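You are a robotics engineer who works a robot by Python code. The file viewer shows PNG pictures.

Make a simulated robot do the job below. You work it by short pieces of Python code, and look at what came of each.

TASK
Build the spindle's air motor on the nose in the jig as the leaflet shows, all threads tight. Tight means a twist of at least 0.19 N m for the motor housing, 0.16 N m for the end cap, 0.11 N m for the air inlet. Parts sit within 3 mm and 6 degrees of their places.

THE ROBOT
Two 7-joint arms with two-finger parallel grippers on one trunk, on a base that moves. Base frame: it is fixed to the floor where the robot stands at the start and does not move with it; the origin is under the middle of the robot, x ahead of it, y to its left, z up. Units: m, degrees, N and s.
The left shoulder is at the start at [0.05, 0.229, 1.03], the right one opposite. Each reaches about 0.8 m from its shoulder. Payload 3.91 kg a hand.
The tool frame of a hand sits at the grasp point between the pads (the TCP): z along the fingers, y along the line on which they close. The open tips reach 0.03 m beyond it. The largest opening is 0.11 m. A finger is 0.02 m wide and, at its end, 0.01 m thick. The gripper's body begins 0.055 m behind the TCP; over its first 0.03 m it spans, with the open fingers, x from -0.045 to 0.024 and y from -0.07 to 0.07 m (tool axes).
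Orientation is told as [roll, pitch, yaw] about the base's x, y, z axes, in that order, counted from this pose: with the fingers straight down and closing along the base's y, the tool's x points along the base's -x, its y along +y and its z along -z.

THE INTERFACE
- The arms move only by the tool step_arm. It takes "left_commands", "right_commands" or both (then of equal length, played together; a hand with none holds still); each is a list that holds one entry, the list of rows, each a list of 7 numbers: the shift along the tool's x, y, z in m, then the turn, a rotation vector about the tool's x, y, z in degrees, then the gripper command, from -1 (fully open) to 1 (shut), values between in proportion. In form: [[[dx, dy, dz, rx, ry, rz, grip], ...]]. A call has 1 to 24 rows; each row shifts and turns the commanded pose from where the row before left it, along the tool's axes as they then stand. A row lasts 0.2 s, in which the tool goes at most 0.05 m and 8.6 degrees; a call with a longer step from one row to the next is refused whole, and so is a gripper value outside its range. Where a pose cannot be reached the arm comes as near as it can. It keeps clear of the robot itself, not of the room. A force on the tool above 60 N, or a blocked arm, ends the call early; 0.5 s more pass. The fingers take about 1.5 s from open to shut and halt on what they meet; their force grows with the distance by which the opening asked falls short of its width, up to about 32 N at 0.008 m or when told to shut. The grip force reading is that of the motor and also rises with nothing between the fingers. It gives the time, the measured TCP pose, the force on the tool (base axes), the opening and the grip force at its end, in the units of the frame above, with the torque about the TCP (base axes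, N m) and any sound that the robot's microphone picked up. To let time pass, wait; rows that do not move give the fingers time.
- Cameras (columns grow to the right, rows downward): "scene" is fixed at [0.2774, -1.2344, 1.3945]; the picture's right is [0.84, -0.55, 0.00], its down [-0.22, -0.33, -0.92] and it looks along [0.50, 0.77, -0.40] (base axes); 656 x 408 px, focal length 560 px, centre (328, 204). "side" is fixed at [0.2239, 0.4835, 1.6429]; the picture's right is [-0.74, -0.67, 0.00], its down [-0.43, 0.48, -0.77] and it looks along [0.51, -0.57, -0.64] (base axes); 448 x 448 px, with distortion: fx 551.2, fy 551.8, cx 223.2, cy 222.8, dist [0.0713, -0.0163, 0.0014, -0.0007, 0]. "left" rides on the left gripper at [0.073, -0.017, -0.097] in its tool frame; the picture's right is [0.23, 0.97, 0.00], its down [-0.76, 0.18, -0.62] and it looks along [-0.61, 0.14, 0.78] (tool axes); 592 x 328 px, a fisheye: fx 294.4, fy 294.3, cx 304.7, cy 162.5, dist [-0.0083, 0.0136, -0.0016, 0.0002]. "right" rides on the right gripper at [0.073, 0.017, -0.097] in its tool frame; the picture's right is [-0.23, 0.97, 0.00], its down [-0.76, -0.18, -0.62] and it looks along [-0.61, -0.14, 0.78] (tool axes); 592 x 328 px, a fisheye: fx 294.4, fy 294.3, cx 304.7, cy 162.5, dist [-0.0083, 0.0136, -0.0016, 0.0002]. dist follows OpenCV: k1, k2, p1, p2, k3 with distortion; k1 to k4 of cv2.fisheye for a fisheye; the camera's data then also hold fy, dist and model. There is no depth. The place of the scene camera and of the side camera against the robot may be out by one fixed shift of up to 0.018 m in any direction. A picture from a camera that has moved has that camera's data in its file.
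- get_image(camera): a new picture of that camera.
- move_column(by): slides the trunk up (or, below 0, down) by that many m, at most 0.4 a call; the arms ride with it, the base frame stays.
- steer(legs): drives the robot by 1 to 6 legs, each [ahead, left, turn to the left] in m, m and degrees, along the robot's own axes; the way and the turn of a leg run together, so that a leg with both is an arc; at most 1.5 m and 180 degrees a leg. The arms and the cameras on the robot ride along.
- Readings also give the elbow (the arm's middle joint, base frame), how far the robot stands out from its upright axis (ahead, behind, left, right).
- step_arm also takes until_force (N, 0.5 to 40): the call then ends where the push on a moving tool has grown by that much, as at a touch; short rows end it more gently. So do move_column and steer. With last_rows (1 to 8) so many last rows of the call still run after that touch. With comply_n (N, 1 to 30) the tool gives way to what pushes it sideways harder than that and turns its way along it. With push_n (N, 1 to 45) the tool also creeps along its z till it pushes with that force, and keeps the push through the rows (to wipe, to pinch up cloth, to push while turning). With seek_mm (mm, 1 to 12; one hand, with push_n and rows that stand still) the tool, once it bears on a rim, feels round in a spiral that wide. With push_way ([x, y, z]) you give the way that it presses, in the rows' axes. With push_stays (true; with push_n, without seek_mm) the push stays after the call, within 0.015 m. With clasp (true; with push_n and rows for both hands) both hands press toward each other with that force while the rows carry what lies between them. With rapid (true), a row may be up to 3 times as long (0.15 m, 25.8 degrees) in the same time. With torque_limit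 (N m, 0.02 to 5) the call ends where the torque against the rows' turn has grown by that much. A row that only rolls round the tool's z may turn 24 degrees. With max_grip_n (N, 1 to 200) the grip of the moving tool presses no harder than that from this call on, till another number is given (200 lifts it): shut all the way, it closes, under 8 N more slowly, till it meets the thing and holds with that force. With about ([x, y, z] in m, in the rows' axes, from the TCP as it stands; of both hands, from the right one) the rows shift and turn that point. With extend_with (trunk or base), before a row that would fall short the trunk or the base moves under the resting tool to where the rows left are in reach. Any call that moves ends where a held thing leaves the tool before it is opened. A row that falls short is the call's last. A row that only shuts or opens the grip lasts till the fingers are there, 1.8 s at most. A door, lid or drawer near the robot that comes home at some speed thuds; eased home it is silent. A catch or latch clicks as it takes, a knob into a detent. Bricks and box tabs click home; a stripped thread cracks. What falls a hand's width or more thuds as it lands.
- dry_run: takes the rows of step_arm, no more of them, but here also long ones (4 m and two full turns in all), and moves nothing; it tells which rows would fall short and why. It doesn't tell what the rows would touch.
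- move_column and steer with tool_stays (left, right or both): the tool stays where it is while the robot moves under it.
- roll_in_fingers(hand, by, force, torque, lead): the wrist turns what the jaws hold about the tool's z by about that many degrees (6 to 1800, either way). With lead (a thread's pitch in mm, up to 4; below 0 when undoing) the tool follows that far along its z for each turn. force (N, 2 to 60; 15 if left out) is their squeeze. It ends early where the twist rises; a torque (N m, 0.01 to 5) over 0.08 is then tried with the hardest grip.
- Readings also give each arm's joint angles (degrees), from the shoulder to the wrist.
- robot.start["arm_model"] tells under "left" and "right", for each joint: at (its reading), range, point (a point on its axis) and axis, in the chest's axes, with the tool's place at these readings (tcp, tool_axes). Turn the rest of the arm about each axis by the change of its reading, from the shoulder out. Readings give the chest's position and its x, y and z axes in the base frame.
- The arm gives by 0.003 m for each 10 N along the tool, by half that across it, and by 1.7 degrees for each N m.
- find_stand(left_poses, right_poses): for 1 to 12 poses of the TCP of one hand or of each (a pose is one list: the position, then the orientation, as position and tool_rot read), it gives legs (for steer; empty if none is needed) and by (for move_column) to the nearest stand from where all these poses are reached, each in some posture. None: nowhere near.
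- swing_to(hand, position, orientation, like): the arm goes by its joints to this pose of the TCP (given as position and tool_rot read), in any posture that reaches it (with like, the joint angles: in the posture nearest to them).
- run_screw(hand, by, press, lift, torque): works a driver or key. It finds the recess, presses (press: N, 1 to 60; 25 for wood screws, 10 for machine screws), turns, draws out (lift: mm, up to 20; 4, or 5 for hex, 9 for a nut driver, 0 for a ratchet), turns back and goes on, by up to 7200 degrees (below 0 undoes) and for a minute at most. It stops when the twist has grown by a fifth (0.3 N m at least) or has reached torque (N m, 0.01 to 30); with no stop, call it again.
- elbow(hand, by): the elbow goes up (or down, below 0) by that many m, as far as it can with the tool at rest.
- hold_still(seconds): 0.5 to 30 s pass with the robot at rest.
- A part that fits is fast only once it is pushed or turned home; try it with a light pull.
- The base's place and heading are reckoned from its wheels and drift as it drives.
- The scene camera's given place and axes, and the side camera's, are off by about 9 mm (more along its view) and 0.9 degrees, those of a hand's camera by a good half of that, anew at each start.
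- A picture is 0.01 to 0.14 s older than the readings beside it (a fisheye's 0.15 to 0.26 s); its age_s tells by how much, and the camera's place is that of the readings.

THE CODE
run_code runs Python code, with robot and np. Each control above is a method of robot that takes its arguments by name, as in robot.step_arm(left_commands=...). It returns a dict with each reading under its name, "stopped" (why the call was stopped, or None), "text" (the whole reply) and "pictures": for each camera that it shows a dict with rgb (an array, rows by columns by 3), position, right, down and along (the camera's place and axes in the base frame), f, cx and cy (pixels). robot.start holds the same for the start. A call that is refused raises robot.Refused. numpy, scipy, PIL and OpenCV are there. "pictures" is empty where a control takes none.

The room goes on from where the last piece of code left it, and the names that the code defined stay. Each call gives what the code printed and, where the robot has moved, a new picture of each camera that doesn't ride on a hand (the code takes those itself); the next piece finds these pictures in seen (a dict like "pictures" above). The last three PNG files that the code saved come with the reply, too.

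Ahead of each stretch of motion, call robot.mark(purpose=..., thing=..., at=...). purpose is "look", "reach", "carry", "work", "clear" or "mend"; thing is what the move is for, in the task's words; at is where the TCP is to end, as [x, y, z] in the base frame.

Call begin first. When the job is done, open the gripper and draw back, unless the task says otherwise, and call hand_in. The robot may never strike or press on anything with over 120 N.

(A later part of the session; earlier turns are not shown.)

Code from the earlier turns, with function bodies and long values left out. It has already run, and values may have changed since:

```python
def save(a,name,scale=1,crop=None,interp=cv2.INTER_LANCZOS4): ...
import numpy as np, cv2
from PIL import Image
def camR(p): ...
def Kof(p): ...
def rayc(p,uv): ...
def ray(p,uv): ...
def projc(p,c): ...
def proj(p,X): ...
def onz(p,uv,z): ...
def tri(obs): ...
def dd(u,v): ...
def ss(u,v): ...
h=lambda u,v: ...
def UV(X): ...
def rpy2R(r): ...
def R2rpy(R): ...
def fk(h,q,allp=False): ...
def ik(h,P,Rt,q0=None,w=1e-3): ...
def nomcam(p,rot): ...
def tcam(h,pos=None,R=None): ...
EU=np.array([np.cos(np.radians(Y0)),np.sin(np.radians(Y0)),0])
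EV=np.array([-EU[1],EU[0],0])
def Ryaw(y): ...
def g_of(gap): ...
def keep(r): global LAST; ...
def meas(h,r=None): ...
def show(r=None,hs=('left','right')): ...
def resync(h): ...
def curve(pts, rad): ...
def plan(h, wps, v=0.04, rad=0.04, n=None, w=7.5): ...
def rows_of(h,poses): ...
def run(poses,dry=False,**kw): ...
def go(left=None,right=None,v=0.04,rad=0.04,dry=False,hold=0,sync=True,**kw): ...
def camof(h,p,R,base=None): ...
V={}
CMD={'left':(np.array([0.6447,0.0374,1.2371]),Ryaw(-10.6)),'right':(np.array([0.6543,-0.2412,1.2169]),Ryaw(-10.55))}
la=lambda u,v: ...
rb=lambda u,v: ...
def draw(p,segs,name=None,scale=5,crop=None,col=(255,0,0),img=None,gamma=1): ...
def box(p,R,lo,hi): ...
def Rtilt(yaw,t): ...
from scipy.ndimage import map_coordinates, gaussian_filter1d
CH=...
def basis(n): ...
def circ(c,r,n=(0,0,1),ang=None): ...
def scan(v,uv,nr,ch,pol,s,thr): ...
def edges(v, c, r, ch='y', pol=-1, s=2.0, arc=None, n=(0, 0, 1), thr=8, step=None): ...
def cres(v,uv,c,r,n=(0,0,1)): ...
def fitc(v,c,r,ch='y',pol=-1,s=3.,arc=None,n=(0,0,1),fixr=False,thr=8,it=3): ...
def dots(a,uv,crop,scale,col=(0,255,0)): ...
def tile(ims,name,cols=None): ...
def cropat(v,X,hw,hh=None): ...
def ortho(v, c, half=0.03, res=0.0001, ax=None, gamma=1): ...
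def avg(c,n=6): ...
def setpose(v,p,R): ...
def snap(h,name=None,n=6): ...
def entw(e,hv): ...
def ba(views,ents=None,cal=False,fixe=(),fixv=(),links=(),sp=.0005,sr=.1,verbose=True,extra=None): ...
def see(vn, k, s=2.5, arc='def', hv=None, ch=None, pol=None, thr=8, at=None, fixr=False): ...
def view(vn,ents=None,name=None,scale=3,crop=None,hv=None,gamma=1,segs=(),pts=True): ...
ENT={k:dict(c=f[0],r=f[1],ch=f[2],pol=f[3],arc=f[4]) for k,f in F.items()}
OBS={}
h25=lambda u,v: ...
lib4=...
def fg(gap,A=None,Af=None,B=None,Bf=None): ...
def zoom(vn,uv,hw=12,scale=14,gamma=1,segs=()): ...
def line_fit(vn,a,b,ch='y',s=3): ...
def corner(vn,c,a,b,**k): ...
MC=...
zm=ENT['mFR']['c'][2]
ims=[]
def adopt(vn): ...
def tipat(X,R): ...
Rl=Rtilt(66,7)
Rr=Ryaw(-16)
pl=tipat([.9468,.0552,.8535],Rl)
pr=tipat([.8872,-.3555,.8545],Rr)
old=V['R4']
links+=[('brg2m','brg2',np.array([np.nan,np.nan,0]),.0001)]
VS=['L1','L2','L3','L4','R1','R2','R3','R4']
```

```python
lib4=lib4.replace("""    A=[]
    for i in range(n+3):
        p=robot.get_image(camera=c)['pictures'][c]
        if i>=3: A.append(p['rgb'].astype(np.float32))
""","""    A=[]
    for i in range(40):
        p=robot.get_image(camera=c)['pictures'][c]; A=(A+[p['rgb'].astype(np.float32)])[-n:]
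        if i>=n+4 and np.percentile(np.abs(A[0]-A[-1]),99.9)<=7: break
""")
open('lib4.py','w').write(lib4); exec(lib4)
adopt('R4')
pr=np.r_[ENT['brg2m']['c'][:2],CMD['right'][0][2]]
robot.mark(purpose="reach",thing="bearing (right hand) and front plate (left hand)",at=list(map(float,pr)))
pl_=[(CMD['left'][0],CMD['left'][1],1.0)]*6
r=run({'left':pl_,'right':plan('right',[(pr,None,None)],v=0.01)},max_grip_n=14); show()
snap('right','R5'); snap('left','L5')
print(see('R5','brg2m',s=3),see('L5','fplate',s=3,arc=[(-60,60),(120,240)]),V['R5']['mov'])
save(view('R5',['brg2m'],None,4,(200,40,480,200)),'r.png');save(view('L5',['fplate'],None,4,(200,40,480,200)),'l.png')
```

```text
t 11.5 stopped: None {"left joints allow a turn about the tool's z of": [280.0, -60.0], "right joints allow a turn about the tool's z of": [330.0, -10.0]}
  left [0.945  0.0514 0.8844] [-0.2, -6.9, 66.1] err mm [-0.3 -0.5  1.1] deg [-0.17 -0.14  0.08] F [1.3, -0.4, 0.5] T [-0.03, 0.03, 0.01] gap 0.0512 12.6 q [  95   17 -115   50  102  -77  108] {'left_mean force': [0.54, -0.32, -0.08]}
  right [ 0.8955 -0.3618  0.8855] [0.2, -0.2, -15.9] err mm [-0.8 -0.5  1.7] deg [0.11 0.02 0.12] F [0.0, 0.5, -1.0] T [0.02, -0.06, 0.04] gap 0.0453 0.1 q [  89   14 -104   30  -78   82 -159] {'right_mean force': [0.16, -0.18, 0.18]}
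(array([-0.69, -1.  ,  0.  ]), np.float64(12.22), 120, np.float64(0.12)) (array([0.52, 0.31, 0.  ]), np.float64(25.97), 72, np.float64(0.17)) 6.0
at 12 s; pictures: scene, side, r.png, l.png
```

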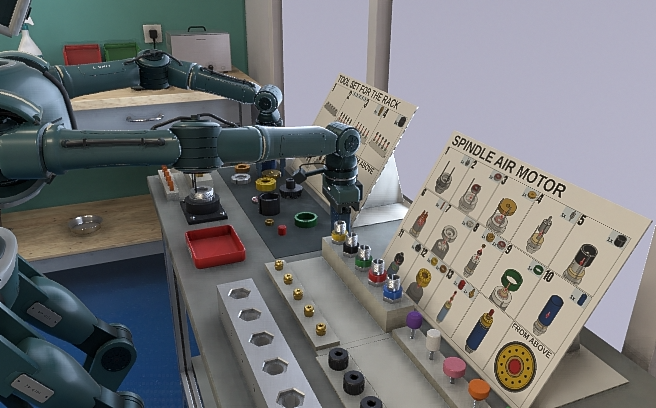

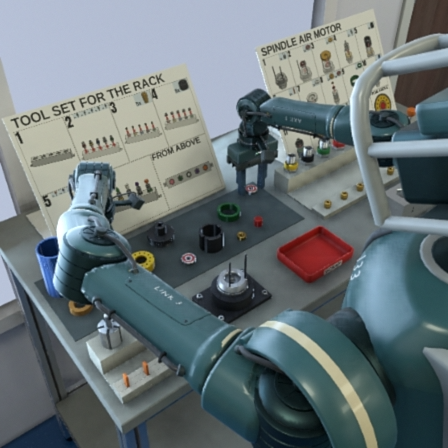

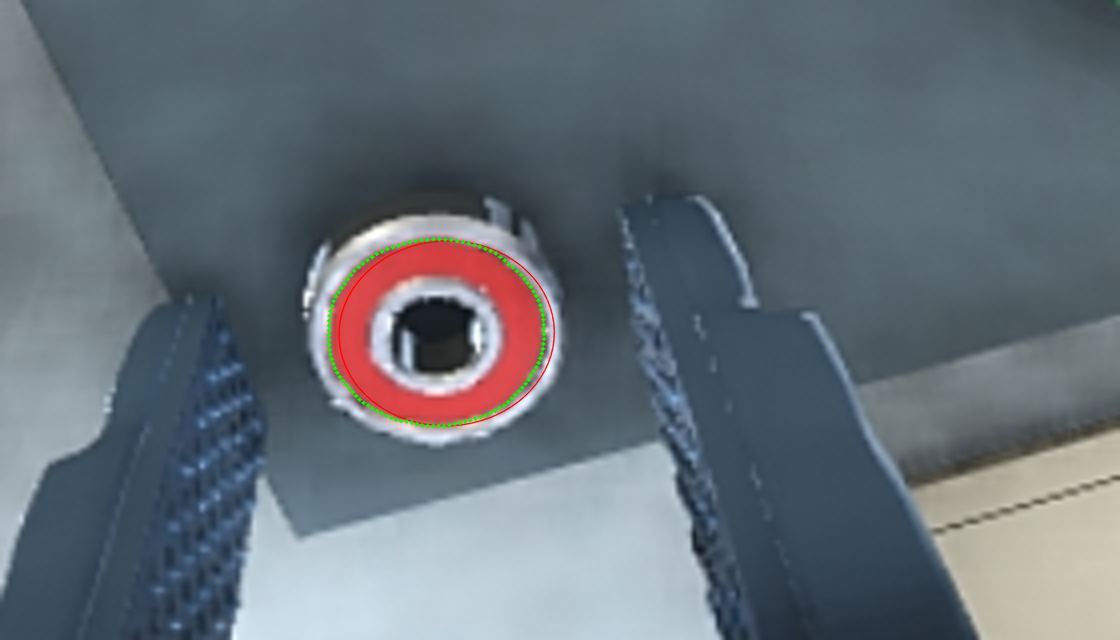

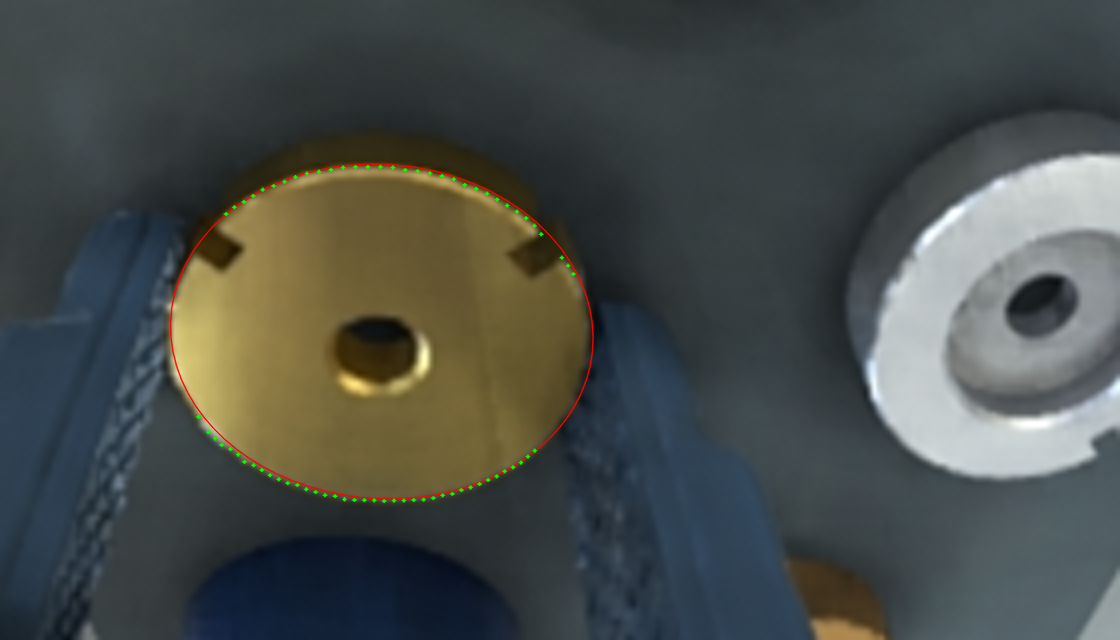

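```python
OBS.pop(('L5','fplate')); see('L5','rplate',arc=None)
OBS['R5','mFR']=(corner('R5',(200+300/4,40+538/4),(200+275/4,40+495/4),(200+600/4,40+458/4)),.7,None)
print(see('R5','green',s=4,arc=[(-170,170)]),see('R5','greenh',s=4,arc=[(-170,170)]))
OBS.pop(('R5','green'),None);OBS.pop(('R4','green'),None)
VS+=['R5']; ba(VS,cal=True,links=links,verbose=False)
for vn in('R4','R5'): v=V[vn]; print(v['tR'].T@(ENT['brg2m']['c']-v['tp']),v['tp'],v['prior'][0],v['cmd'][0])
p,R=CMD['right']
r=run({'right':[(p+[0,0,-0.0004],R,1.0)]*6},max_grip_n=12); show(hs=['right'])
snap('right','R6'); save(view('R6',['brg2m'],None,5,(200,40,480,200)),'r.png')
```

```text
(array([-1.4 , -0.22,  0.  ]), np.float64(26.55), 46, np.float64(0.25)) (array([-0.13, -0.95,  0.  ]), np.float64(20.18), 43, np.float64(0.3))
[-0.0104 -0.003   0.0264] [ 0.8866 -0.356   0.8839] [ 0.8864 -0.3561  0.8835] [ 0.8872 -0.3555  0.8845]
[-0.0001  0.0001  0.0268] [ 0.8956 -0.3618  0.8844] [ 0.8952 -0.3623  0.8846] [ 0.8963 -0.3613  0.8838]
t 14.4 stopped: None {"right joints allow a turn about the tool's z of": [330.0, -10.0]}
  right [ 0.8946 -0.3619  0.8845] [0.1, -0.1, -15.9] err mm [-1.7 -0.6  1.1] deg [0.04 0.14 0.12] F [-0.9, 0.0, 0.1] T [-0.01, 0.0, -0.01] gap 0.0289 9.4 q [  89   14 -104   30  -78   82 -159] {'right_mean force': [-0.11, -0.19, 0.14]}
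at 14 s; pictures: scene, side, r.png
```

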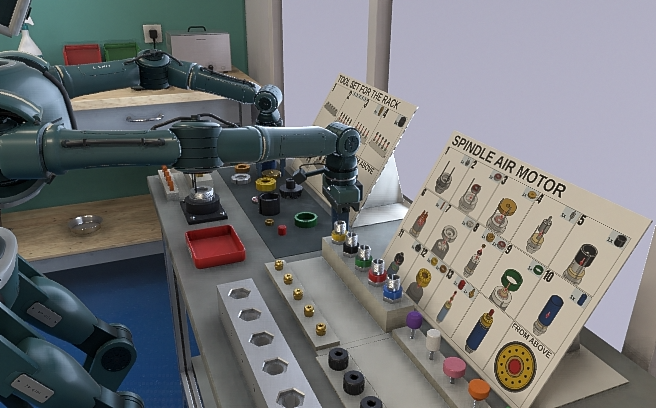

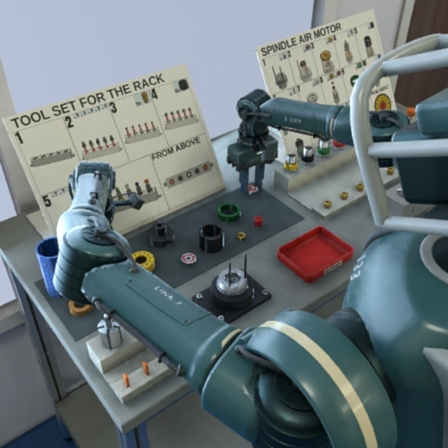

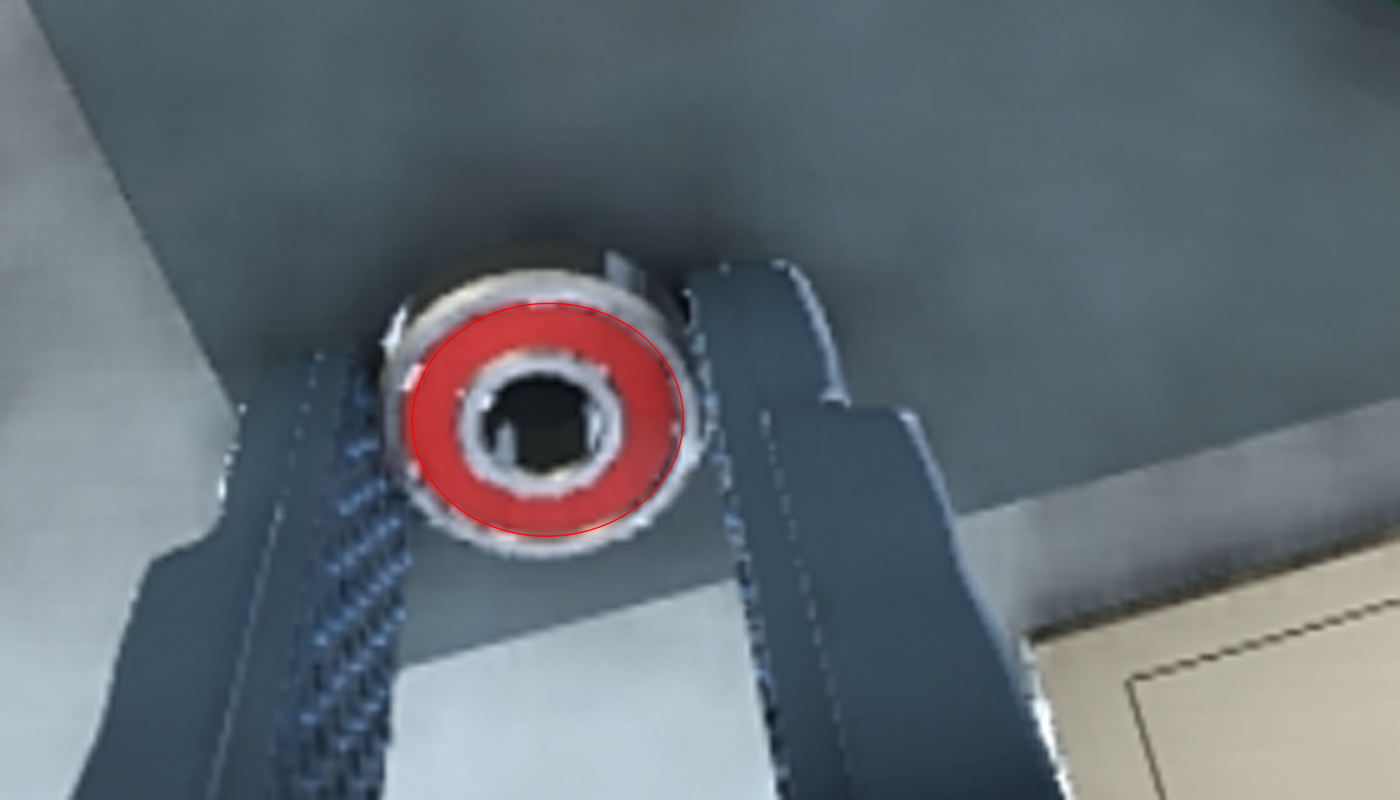

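```python
N0,e=tri([(V['L1'],la(300,330)),(V['R1'],rb(1050,62))]); print(N0,e)
N=np.array([.7005,-.0715,.905])
pl,Rl=CMD['left']; pr,Rr=CMD['right']
robot.mark(purpose="carry",thing="bearing",at=[.7005,-.0715,.935])
r=go(left=[(pl-Rl[:,2]*0.10,None,None),(N+0.17*EV+0.08*EU+[0,0,.10],Rtilt(15,7),None),(N+0.17*EV+[0,0,.075],Rtilt(-15,7),None)],
     right=[(pr+[0,0,.09],None,None),(N+0.006*EU+[0,0,.108],-10.6,None)],v=0.035); show()
snap('right','R7'); snap('left','L7'); save(V['R7']['rgb'],'r.png',2.5); save(V['L7']['rgb'],'l.png',2.5)
```

```text
[ 0.704  -0.0717  0.8967] [array([0. , 0.3]), array([-0.2, -0.4])]
t 18.1 stopped: None {"left joints allow a turn about the tool's z of": [230.0, -110.0], "right joints allow a turn about the tool's z of": [310.0, -70.0]}
  left [0.7313 0.0957 0.9805] [-0.5, -7.3, -14.8] err mm [-0.5  0.1  0.5] deg [-0.56 -0.16  0.14] F [-0.2, -0.1, -1.7] T [0.0, 0.04, -0.01] gap 0.0512 13.0 q [ 114   53 -110  122   96  -78   62] {}
  right [ 0.7063 -0.0751  1.0128] [-0.1, 0.4, -10.9] err mm [-0.1 -2.5 -0.2] deg [-0.02  0.41 -0.3 ] F [-0.8, 0.1, 0.4] T [0.02, 0.01, 0.0] gap 0.0289 9.2 q [107  10 -97  93 -73  86 -99] {}
at 18 s; pictures: scene, side, r.png, l.png
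```

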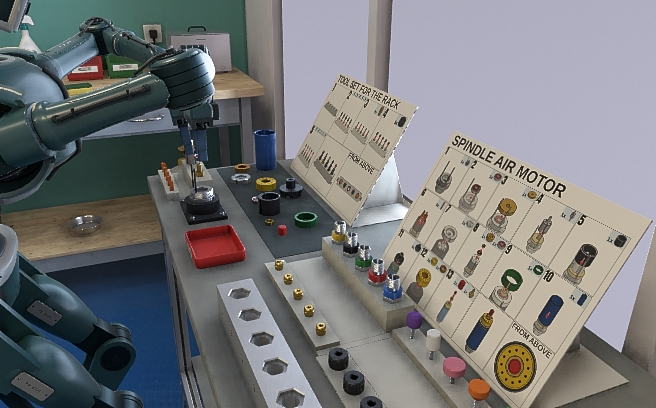

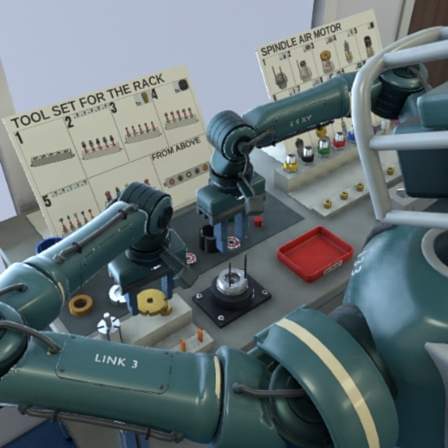

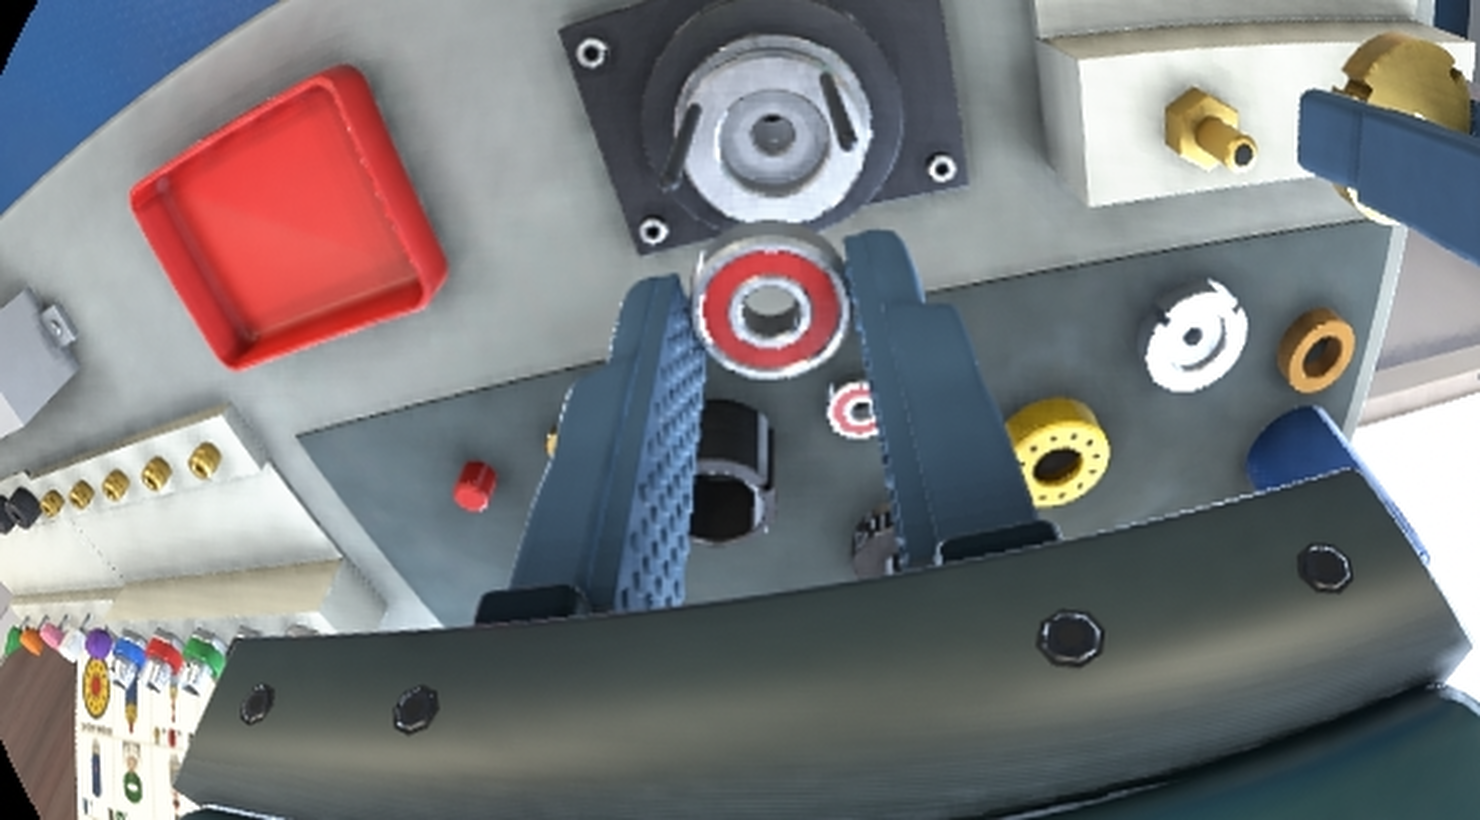

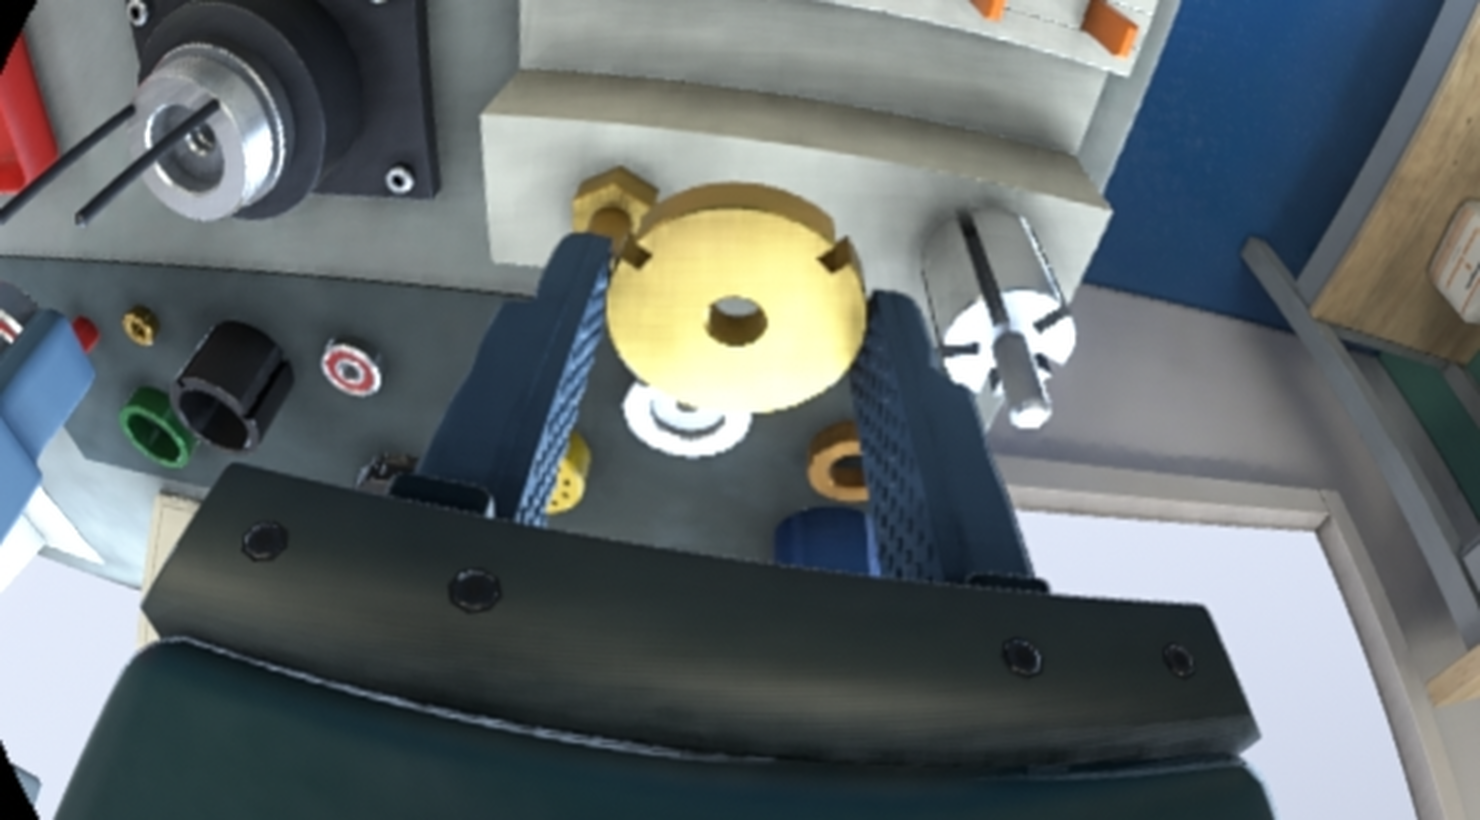

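```python
save(V['R7']['rgb'],'r.png',9,(220,0,390,110)); save(V['L7']['rgb'],'l.png',8,(0,0,180,100))
```

```text
at 18 s; pictures: r.png, l.png
```

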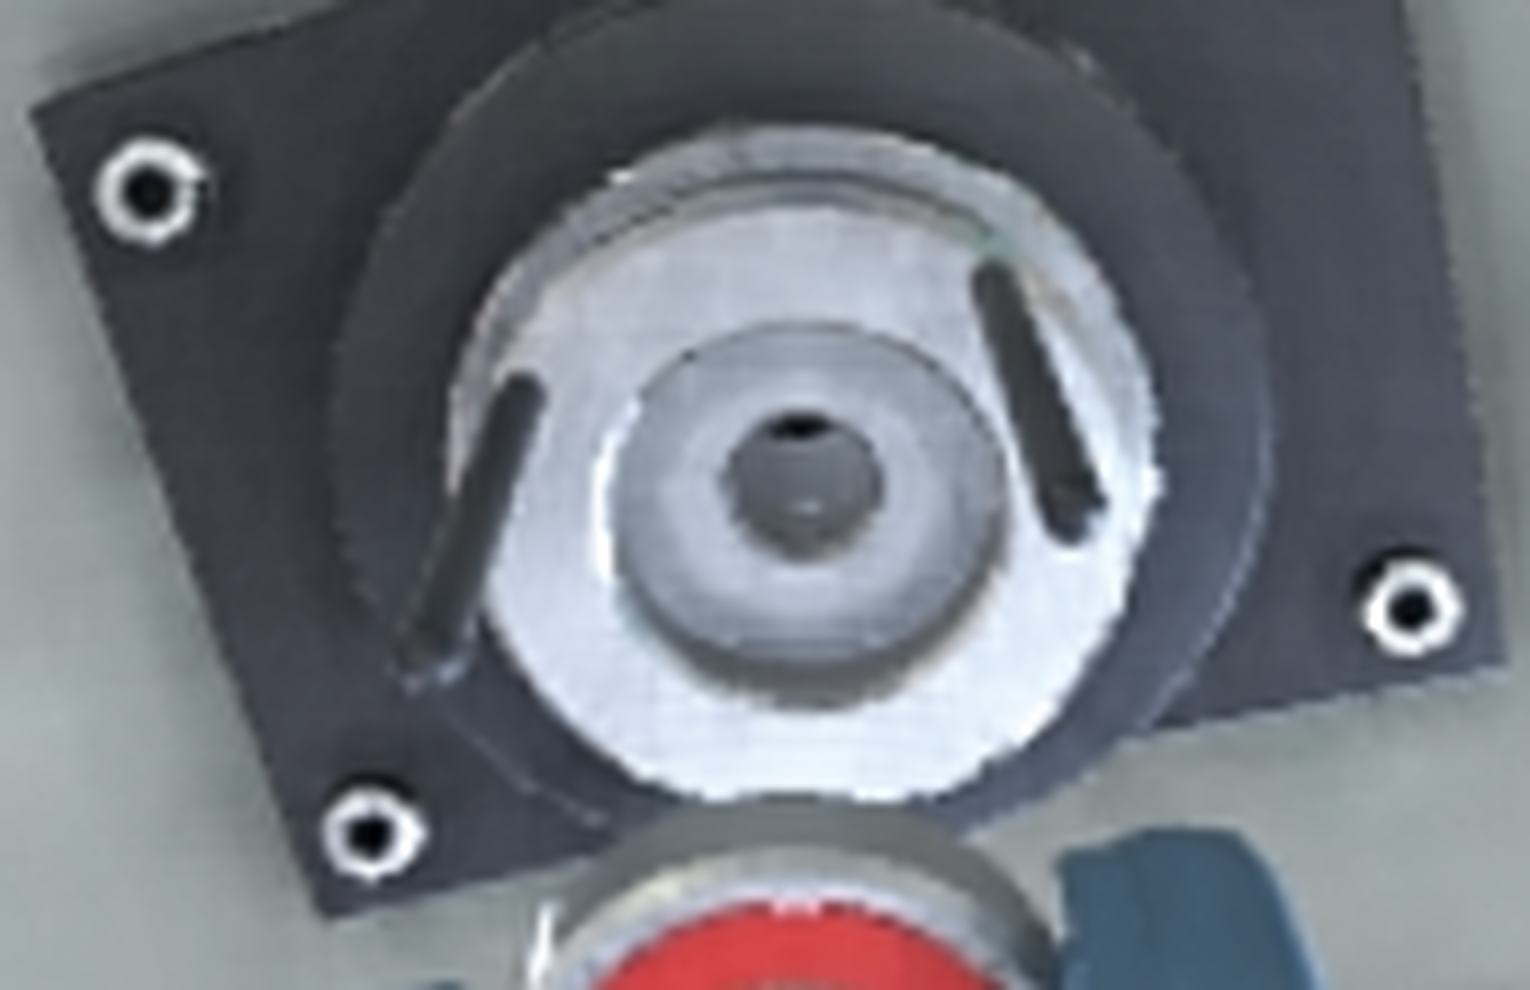

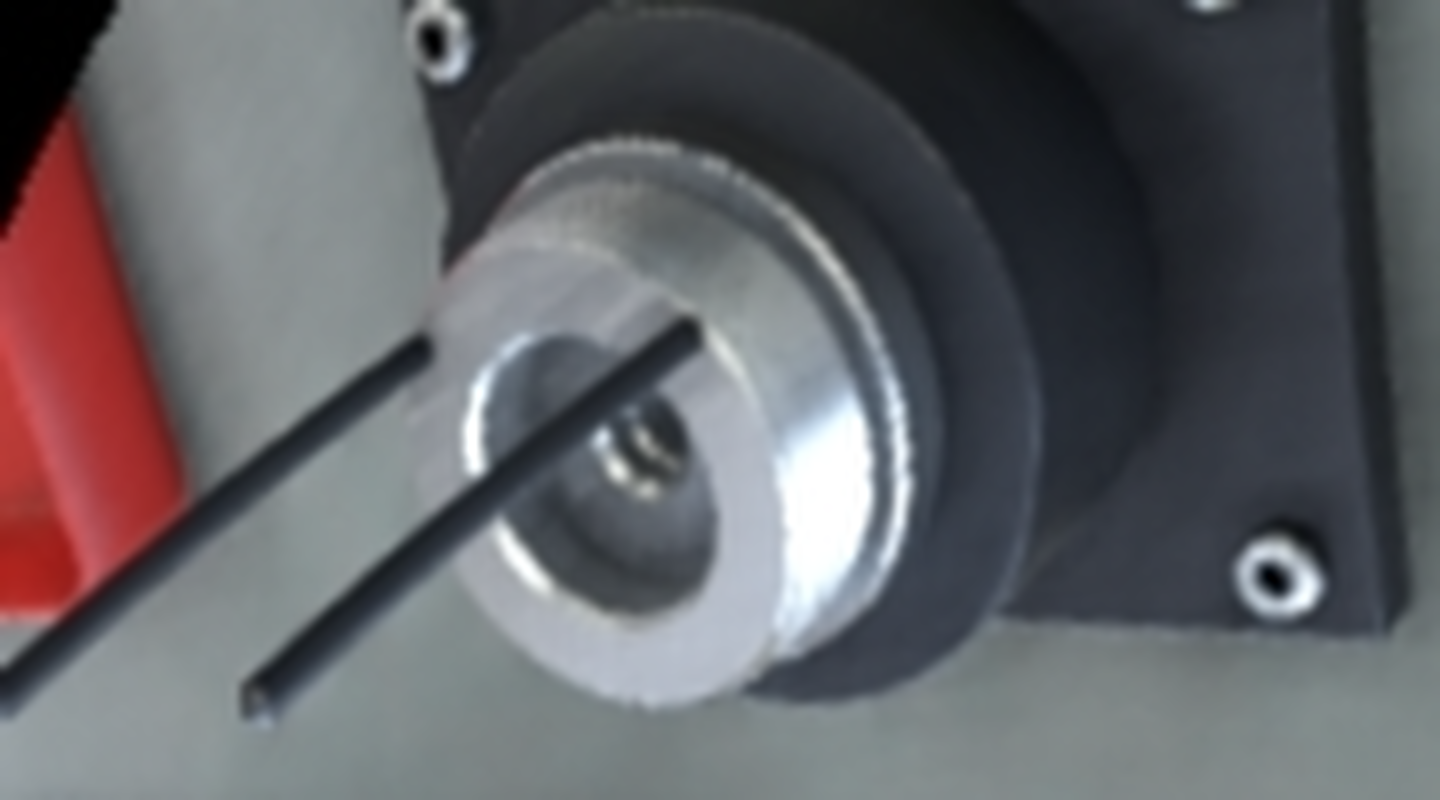

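```python
lib5=r'''
def blob(v,uv,rad):
    # centre of a dark spot inside a bright ring
    im=CH['y'](v['f32']); uv=np.array(uv,float); g=np.arange(-2*rad,2*rad+.01,.2); gx,gy=np.meshgrid(g,g); rr=np.hypot(gx,gy)
    w=np.exp(-(rr/(.62*rad))**2/2)/(.62*rad)**2-np.exp(-(rr/(1.0*rad))**2/2)/(1.0*rad)**2; w-=w.mean()
    f=lambda c:float((map_coordinates(im,[c[1]+gy,c[0]+gx],order=1,mode='nearest')*w).sum())
    c=min([uv+[i,j] for i in np.arange(-2,2.1,.5) for j in np.arange(-2,2.1,.5)],key=f)
    from scipy.optimize import minimize
    return minimize(f,c,method='Nelder-Mead',options=dict(xatol=.01,initial_simplex=[c,c+[.3,0],c+[0,.3]])).x
def bolt(vn,k,at=None,sig=.2):
    v=V[vn]; c=ENT[k]['c']; uv=proj(v,c) if at is None else np.array(at)
    if not(5<uv[0]<587 and 4<uv[1]<323): return None
    b=blob(v,uv,max(1.3,.0024/np.linalg.norm(c-v['position'])*v['f'])); OBS[vn,k]=(b,sig,None); return np.round(b-uv,1)
def pix(crop,sc): return lambda u,v:np.array([crop[0]+(u+.5)/sc-.5,crop[1]+(v+.5)/sc-.5])
NZ=np.array([np.nan,np.nan,0.]); XY=np.array([0,0,np.nan])
'''
open('lib5.py','w').write(lib5); exec(lib5)
r7=pix((220,0),9); l7=pix((0,0),8)
PT={'bNR':{'R7':r7(150,190),'L1':la(142,121)},'bFR':{'R7':r7(372,833),'L1':la(120,386),'R1':rb(781,203),'L7':l7(433,40)},'bFL':{'R7':r7(1411,607),'L1':la(527,450),'R1':rb(1207,151),'L7':l7(1275,578)},
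'pAb':{'R7':r7(521,397),'L7':l7(418,348)},'pBb':{'R7':r7(997,283),'L7':l7(682,334)},'pBt':{'R7':r7(1074,518),'L7':l7(262,702)}}
for k,d in PT.items():
    X,e=tri([(V[n],uv) for n,uv in d.items()]); ENT[k]=dict(c=X,r=None); print(k,X,e)
    for n,uv in d.items():
        if k[0]=='b': print('  ',n,bolt(n,k,uv))
        else: OBS[n,k]=(uv,.5,None)
ENT['bNL']=dict(c=onz(V['L1'],la(574,183),ENT['bFL']['c'][2]),r=None); bolt('L1','bNL')
zt=ENT['pBb']['c'][2]; c0=onz(V['R7'],r7(812,512),zt); print(c0)
ENT['seat']=dict(c=c0,r=.016,ch='y',pol=1,arc=None); ENT['ntop']=dict(c=c0.copy(),r=.026,ch='y',pol=-1,arc=None)
print(see('R7','seat',arc=[(-70,70),(130,230)]),see('L7','seat',s=2.5,arc=[(-25,90)]),see('L7','seat',s=2.5,arc=[(-100,30)]),see('L1','seat'),see('R1','seat'))
print(see('R7','ntop',arc=[(-35,35),(110,160),(200,240)]),see('L7','ntop',arc=[(-160,-60)]))
v=V['R7']; ENT['hb']=dict(ENT['brg2m'],hand='right',c=np.array([0,0,.0266]),r=.01214,pri=[(3,.01214,.00008),(2,.0266,.0006)]); print(see('R7','hb'))
for n,ks in(('R7',['rplate','muff','felt','redcap']),('L7',['brg1','cyl','green'])):
    for k in ks: print(n,k,see(n,k,s=3))
save(view('R7',None,None,8,(220,0,400,160)),'r.png'); save(view('L7',None,None,7,(0,0,180,195)),'l.png')
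```

```text
bNR [ 0.6597 -0.1158  0.8622] [array([ 0.2, -0. ]), array([-0.1, -0. ])]
   R7 [-0.1  0.2]
   L1 [-0.1  0.1]
bFR [ 0.705  -0.1221  0.8771] [array([ -8.4, -16.6]), array([-1. , -9.4]), array([  2.8, -12.3]), array([ 3.3, 52.7])]
   R7 [-0.3  0.3]
   L1 [-0.3 -0.1]
   R1 [-0. -0.]
   L7 [-0.2  0.1]
bFL [ 0.745  -0.0263  0.862 ] [array([-0.2,  0.4]), array([-0.2, -0.4]), array([0.3, 0.1]), array([0.4, 0.1])]
   R7 [0.1 0.2]
   L1 [ 0.1 -0.1]
   R1 [0.  0.1]
   L7 [-0.2  0.1]
pAb [ 0.6839 -0.0862  0.9063] [array([-0.1, -0.2]), array([0.1, 0.2])]
pBb [ 0.6901 -0.0505  0.9073] [array([-0., -0.]), array([0., 0.])]
pBt [ 0.6911 -0.0511  0.9635] [array([0. , 0.1]), array([-0. , -0.1])]
[ 0.7012 -0.0702  0.9073]
(array([-0.24, -0.42,  0.  ]), np.float64(15.29), 55, np.float64(0.28)) (array([-0.94,  2.06,  0.  ]), np.float64(13.7), 23, np.float64(0.14)) (array([1.2 , 2.74, 0.  ]), np.float64(13.68), 26, np.float64(0.17)) (array([0.75, 0.02, 0.  ]), np.float64(15.36), 44, np.float64(0.24)) (array([ 0.11, -3.27,  0.  ]), np.float64(15.69), 35, np.float64(0.18))
(array([-0.32, -0.26,  0.  ]), np.float64(25.45), 49, np.float64(0.26)) (array([-4.65,  2.72,  0.  ]), np.float64(29.68), 31, np.float64(0.26))
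(array([ 0.23, -0.32, -0.  ]), np.float64(12.21), 120, np.float64(0.15))
R7 rplate (array([0.49, 0.42, 0.  ]), np.float64(25.96), 61, np.float64(0.17))
R7 muff (array([0.48, 0.73, 0.  ]), np.float64(25.18), 45, np.float64(0.18))
R7 felt (array([0.69, 0.65, 0.  ]), np.float64(20.99), 43, np.float64(0.09))
R7 redcap (array([-0.99,  4.37,  0.  ]), np.float64(8.81), 27, np.float64(0.2))
L7 brg1 (array([-0.31, -1.04,  0.  ]), np.float64(11.95), 50, np.float64(0.19))
L7 cyl (array([-4.24,  4.07,  0.  ]), np.float64(23.86), 37, np.float64(0.26))
L7 green (array([ 0.54, -3.1 ,  0.  ]), np.float64(26.0), 76, np.float64(0.27))
at 18 s; pictures: r.png, l.png
```

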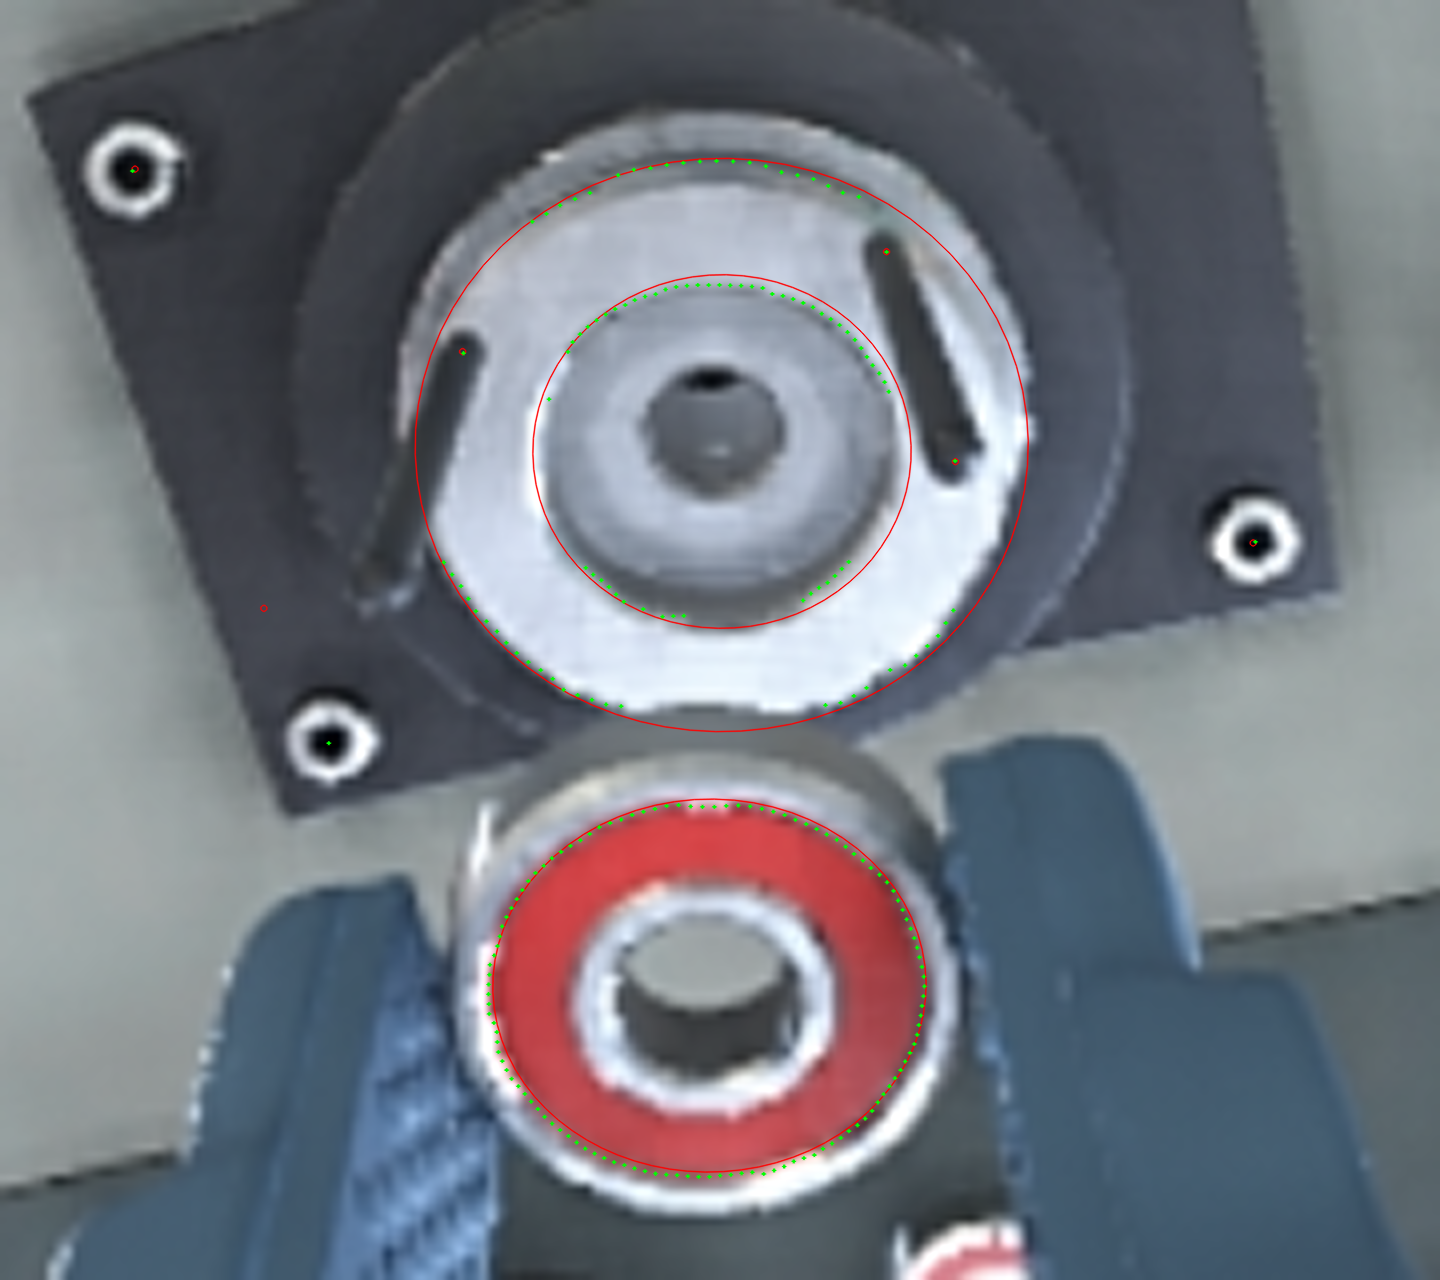

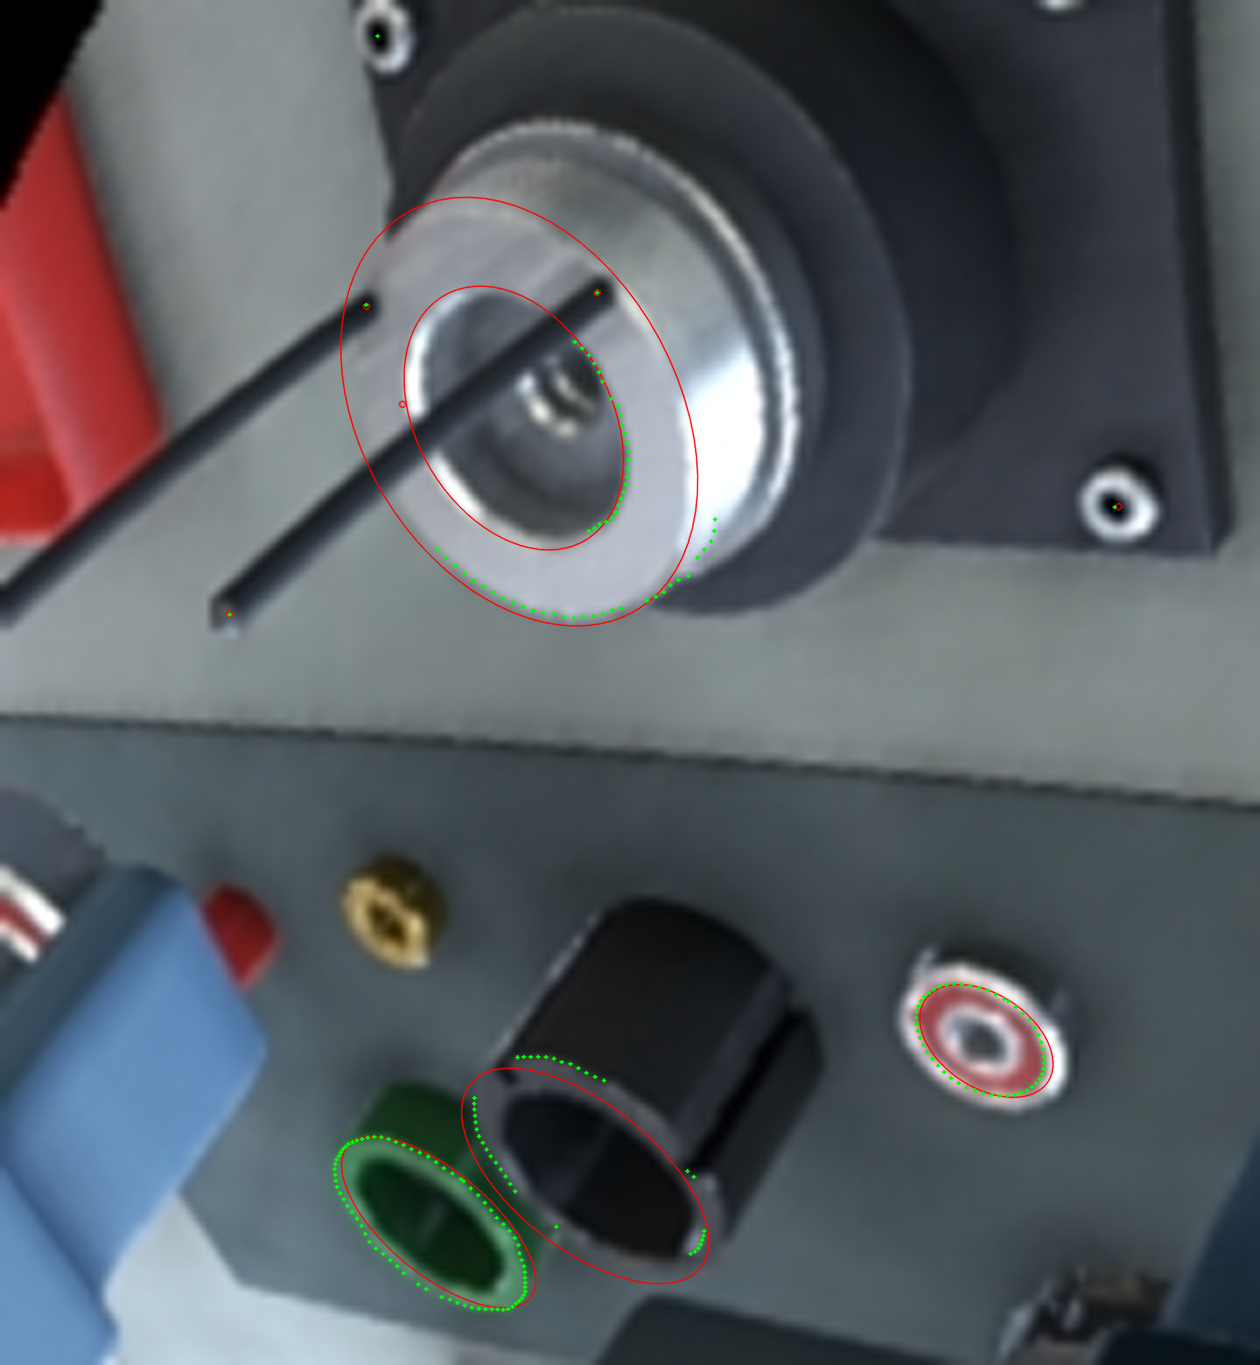

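```python
for k in [('L7','bFR'),('L7','cyl'),('L7','ntop'),('R1','seat'),('L1','seat'),('R7','redcap')]: OBS.pop(k,None)
bolt('L7','bNR',l7(433,40)); ENT['bFR']['c']=tri([(V[n],OBS[n,'bFR'][0]) for n in('R7','L1','R1')])[0]
def grab(vn,k,arc,pol=None,s=1.5,ch=None,hv=None,r=None,add=False,thr=6,sig=.3):
    # edge points near the present model, without refitting
    v=V[vn]; e=ENT[k]; c,n=entw(e,V[hv] if hv else v); uv=edges(v,c,r or e['r'],ch or e['ch'],e['pol'] if pol is None else pol,s,arc,n,thr)
    if len(uv)==0: return 0
    rr=cres(v,uv,c,e['r'],n); uv=uv[np.abs(rr-np.median(rr))<.9]
    if add and (vn,k) in OBS: uv=np.vstack([OBS[vn,k][0],uv])
    OBS[vn,k]=(uv,sig*np.sqrt(max(len(uv)/8,1)),hv); return len(uv)
ENT['seat']['r']=.0155; ENT['ntop']['r']=.025
ENT['seat']['c']=ENT['seat']['c']+[-.0002,-.0004,0]; ENT['ntop']['c']=ENT['seat']['c'].copy()
print(grab('R7','seat',[(-60,60),(140,220)]),grab('L7','seat',[(-100,-10),(30,70)]))
print(grab('R7','ntop',[(-30,30)],pol=-1,s=1.2,r=.0245),grab('R7','ntop',[(110,155),(205,240)],add=True),grab('L7','ntop',[(-150,-75)]))
ENT['nhole']=dict(c=ENT['seat']['c']-[0,0,.007],r=.0062,ch='y',pol=1,arc=None); print(see('R7','nhole'))
links+=[('seat','ntop',np.zeros(3),.0001),('seat','nhole',XY,.0001),('pAb','seat',NZ,.0002),('pBb','seat',NZ,.0002),('pBb','pBt',XY,.0002),('bNR','bFR',NZ,.0001),('bNR','bFL',NZ,.0001),('bNR','bNL',NZ,.0001)]
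VS+=['R7','L7']; ba(VS,cal=True,links=links)
print('bolt centre',np.mean([ENT[k]['c'] for k in('bNR','bFR','bFL','bNL')],0))
save(view('R7',None,None,8,(220,0,400,160)),'r.png'); save(view('L7',None,None,8,(0,0,180,110)),'l.png')
```

```text
46 17
8 35 21
(array([ 0.1 , -0.26,  0.  ]), np.float64(6.26), 42, np.float64(0.24))
resid {'R3:greenh': 0.36, 'R1:mFR': 0.4, 'R2:mFR': 0.38, 'L1:mNL': 0.41, 'L3:mNL': 0.32, 'R1:mNL': 0.62, 'R5:greenh': 0.39, 'R7:pBb': 0.46, 'L7:pBb': 0.58, 'R7:seat': 0.4, 'R7:ntop': 0.38}
   bFL [745.28 -26.31 861.39] r None sd [0.31 0.28 0.51] 
   bFR [ 726.67 -128.9   861.38] r None sd [0.31 0.34 0.51] 
   bNL [678.36 -14.58 861.39] r None sd [0.45 0.44 0.52] 
   bNR [ 659.84 -116.72  861.39] r None sd [0.29 0.38 0.51] 
   brg1 [836.27 -88.88 857.44] r 11.81 sd [0.31 0.32 0.46 0.26] 
   brg2 [ 854.06 -335.93  857.44] r 12.33 sd [0.41 0.34 0.47 0.32] 
   brg2m [ 895.87 -361.57  857.44] r 12.16 sd [0.41 0.37 0.48 0.12] 
   brg2n [ 887.02 -356.03  857.44] r 12.14 sd [0.45 0.38 0.48 0.23] 
   collar [ 802.56 -217.02  858.94] r 9.76 sd [0.49 0.28 1.05 0.3 ] 
   collarh [ 802.32 -217.05  858.96] r 5.51 sd [0.49 0.27 1.04 0.31] 
   cyl [ 832.99 -156.98  891.46] r 25.23 sd [0.64 0.43 1.11 0.33] 
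   felt [896.12 133.43 861.91] r 20.67 sd [0.43 0.41 0.66 0.25] 
   felth [895.9  133.46 861.72] r 11.88 sd [0.44 0.41 0.68 0.37] 
   fplate [946.46  54.66 859.16] r 25.87 sd [0.35 0.37 0.6  0.17] 
   green [ 875.71 -256.69  864.59] r 25.68 sd [0.36 0.27 0.56 0.22] 
   greenh [ 875.62 -256.86  864.42] r 20.82 sd [0.36 0.27 0.57 0.16] 
   hb [-0.26 -0.24 26.54] r 12.15 sd [0.34 0.12 0.57 0.07] 
   hous [965.73 124.34 954.03] r 30.29 sd [0.88 0.65 0.94 0.4 ] 
   mFR [ 919.43 -396.06  848.35] r None sd [1.03 0.8  1.25] 
   mNL [839.16 187.05 848.35] r None sd [0.66 1.02 1.25] 
   mNR [ 740.6  -362.63  848.35] r None sd [0.69 0.83 1.26] 
   muff [896.31 -14.64 867.3 ] r 25.66 sd [0.4  0.32 0.58 0.24] 
   muffh [896.2  -14.83 867.28] r 11.71 sd [0.4  0.32 0.6  0.34] 
   nhole [702.04 -71.45 896.94] r 6.33 sd [0.29 0.3  0.77 0.27] 
   ntop [702.31 -71.47 904.73] r 24.98 sd [0.28 0.31 0.54 0.22] 
   pAb [684.31 -86.82 904.66] r None sd [0.37 0.45 0.56] 
   pBb [690.99 -51.22 904.71] r None sd [0.33 0.37 0.56] 
   pBt [691.12 -51.24 962.86] r None sd [0.33 0.36 0.57] 
   redcap [ 803.42 -275.39  868.84] r 8.68 sd [0.77 0.31 1.7  0.3 ] 
   rplate [859.98  62.32 861.51] r 25.87 sd [0.3  0.31 0.46 0.14] 
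   seat [702.06 -71.4  904.65] r 15.63 sd [0.28 0.3  0.53 0.21] 
  view L1 [-0.24 -0.13  0.32] [ 0.02  0.   -0.03] vs cmd [-0.18 -0.2   0.85] [0.04 0.04 0.02]
  view L2 [ 0.22 -0.2  -0.02] [-0.07  0.    0.06] vs cmd [-0.34  0.69 -0.17] [-0.31 -0.06 -0.07]
  view L3 [-0.13 -0.62 -0.18] [-0.05  0.   -0.  ] vs cmd [ 0.46 -0.34  0.97] [ 0.15  0.05 -0.12]
  view L4 [-0.11 -0.46 -0.53] [-0.02 -0.01 -0.03] vs cmd [-0.68  0.22 -0.22] [-0.47  0.    0.07]
  view R1 [-0.16 -0.2   0.59] [ 0.02  0.   -0.03] vs cmd [1.11 0.92 0.3 ] [ 0.05 -0.03 -0.03]
  view R2 [ 0.42  0.44 -0.02] [ 0.02 -0.04 -0.02] vs cmd [ 2.49  0.9  -0.16] [-0.05  0.21  0.04]
  view R3 [-0.45 -0.03 -0.37] [-0.02  0.02  0.02] vs cmd [2.3  1.26 0.03] [-0.08  0.22  0.03]
  view R4 [0.09 0.25 0.46] [ 0.02  0.02 -0.06] vs cmd [-0.69 -0.32 -0.55] [ 0.07 -0.24 -0.02]
  view R5 [ 0.29  0.64 -0.11] [0.05 0.   0.05] vs cmd [-0.86 -0.39  0.7 ] [0.09 0.05 0.14]
  view R7 [ 0.1  -0.13 -0.08] [-0.06  0.01  0.01] vs cmd [ 0.71 -2.04  0.73] [-0.1   0.34 -0.26]
  view L7 [-0.05  0.43 -0.06] [ 0.09 -0.08  0.02] vs cmd [ 0.33  0.61 -0.39] [-0.48 -0.19  0.16]
  cal left [ 73.88 -12.68 -97.59] [-0.44  0.15  0.07] sd [0.25 0.27 0.28 0.15 0.15 0.13] fing [-0.4 -0.6 -1.  -0.1  0.1  0.1 -0.1  1.2  0.   0.3 -1.  -0.6 -0.2  0.   1.2  0.5  0.8  2.2  0.4 -0.  -1.3  0.5]
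  cal right [ 65.48  13.92 -87.36] [-0.15  0.52  0.17] sd [0.24 0.23 0.27 0.14 0.16 0.12] fing [-0.1 -0.1 -0.3 -1.   0.  -1.6 -0.   0.9  0.3 -0.1  0.4 -0.  -0.6  0.9  0.2 -0.1  0.9 -0.2 -0.4  1. ]
bolt centre [ 0.7025 -0.0716  0.8614]
at 18 s; pictures: r.png, l.png
```

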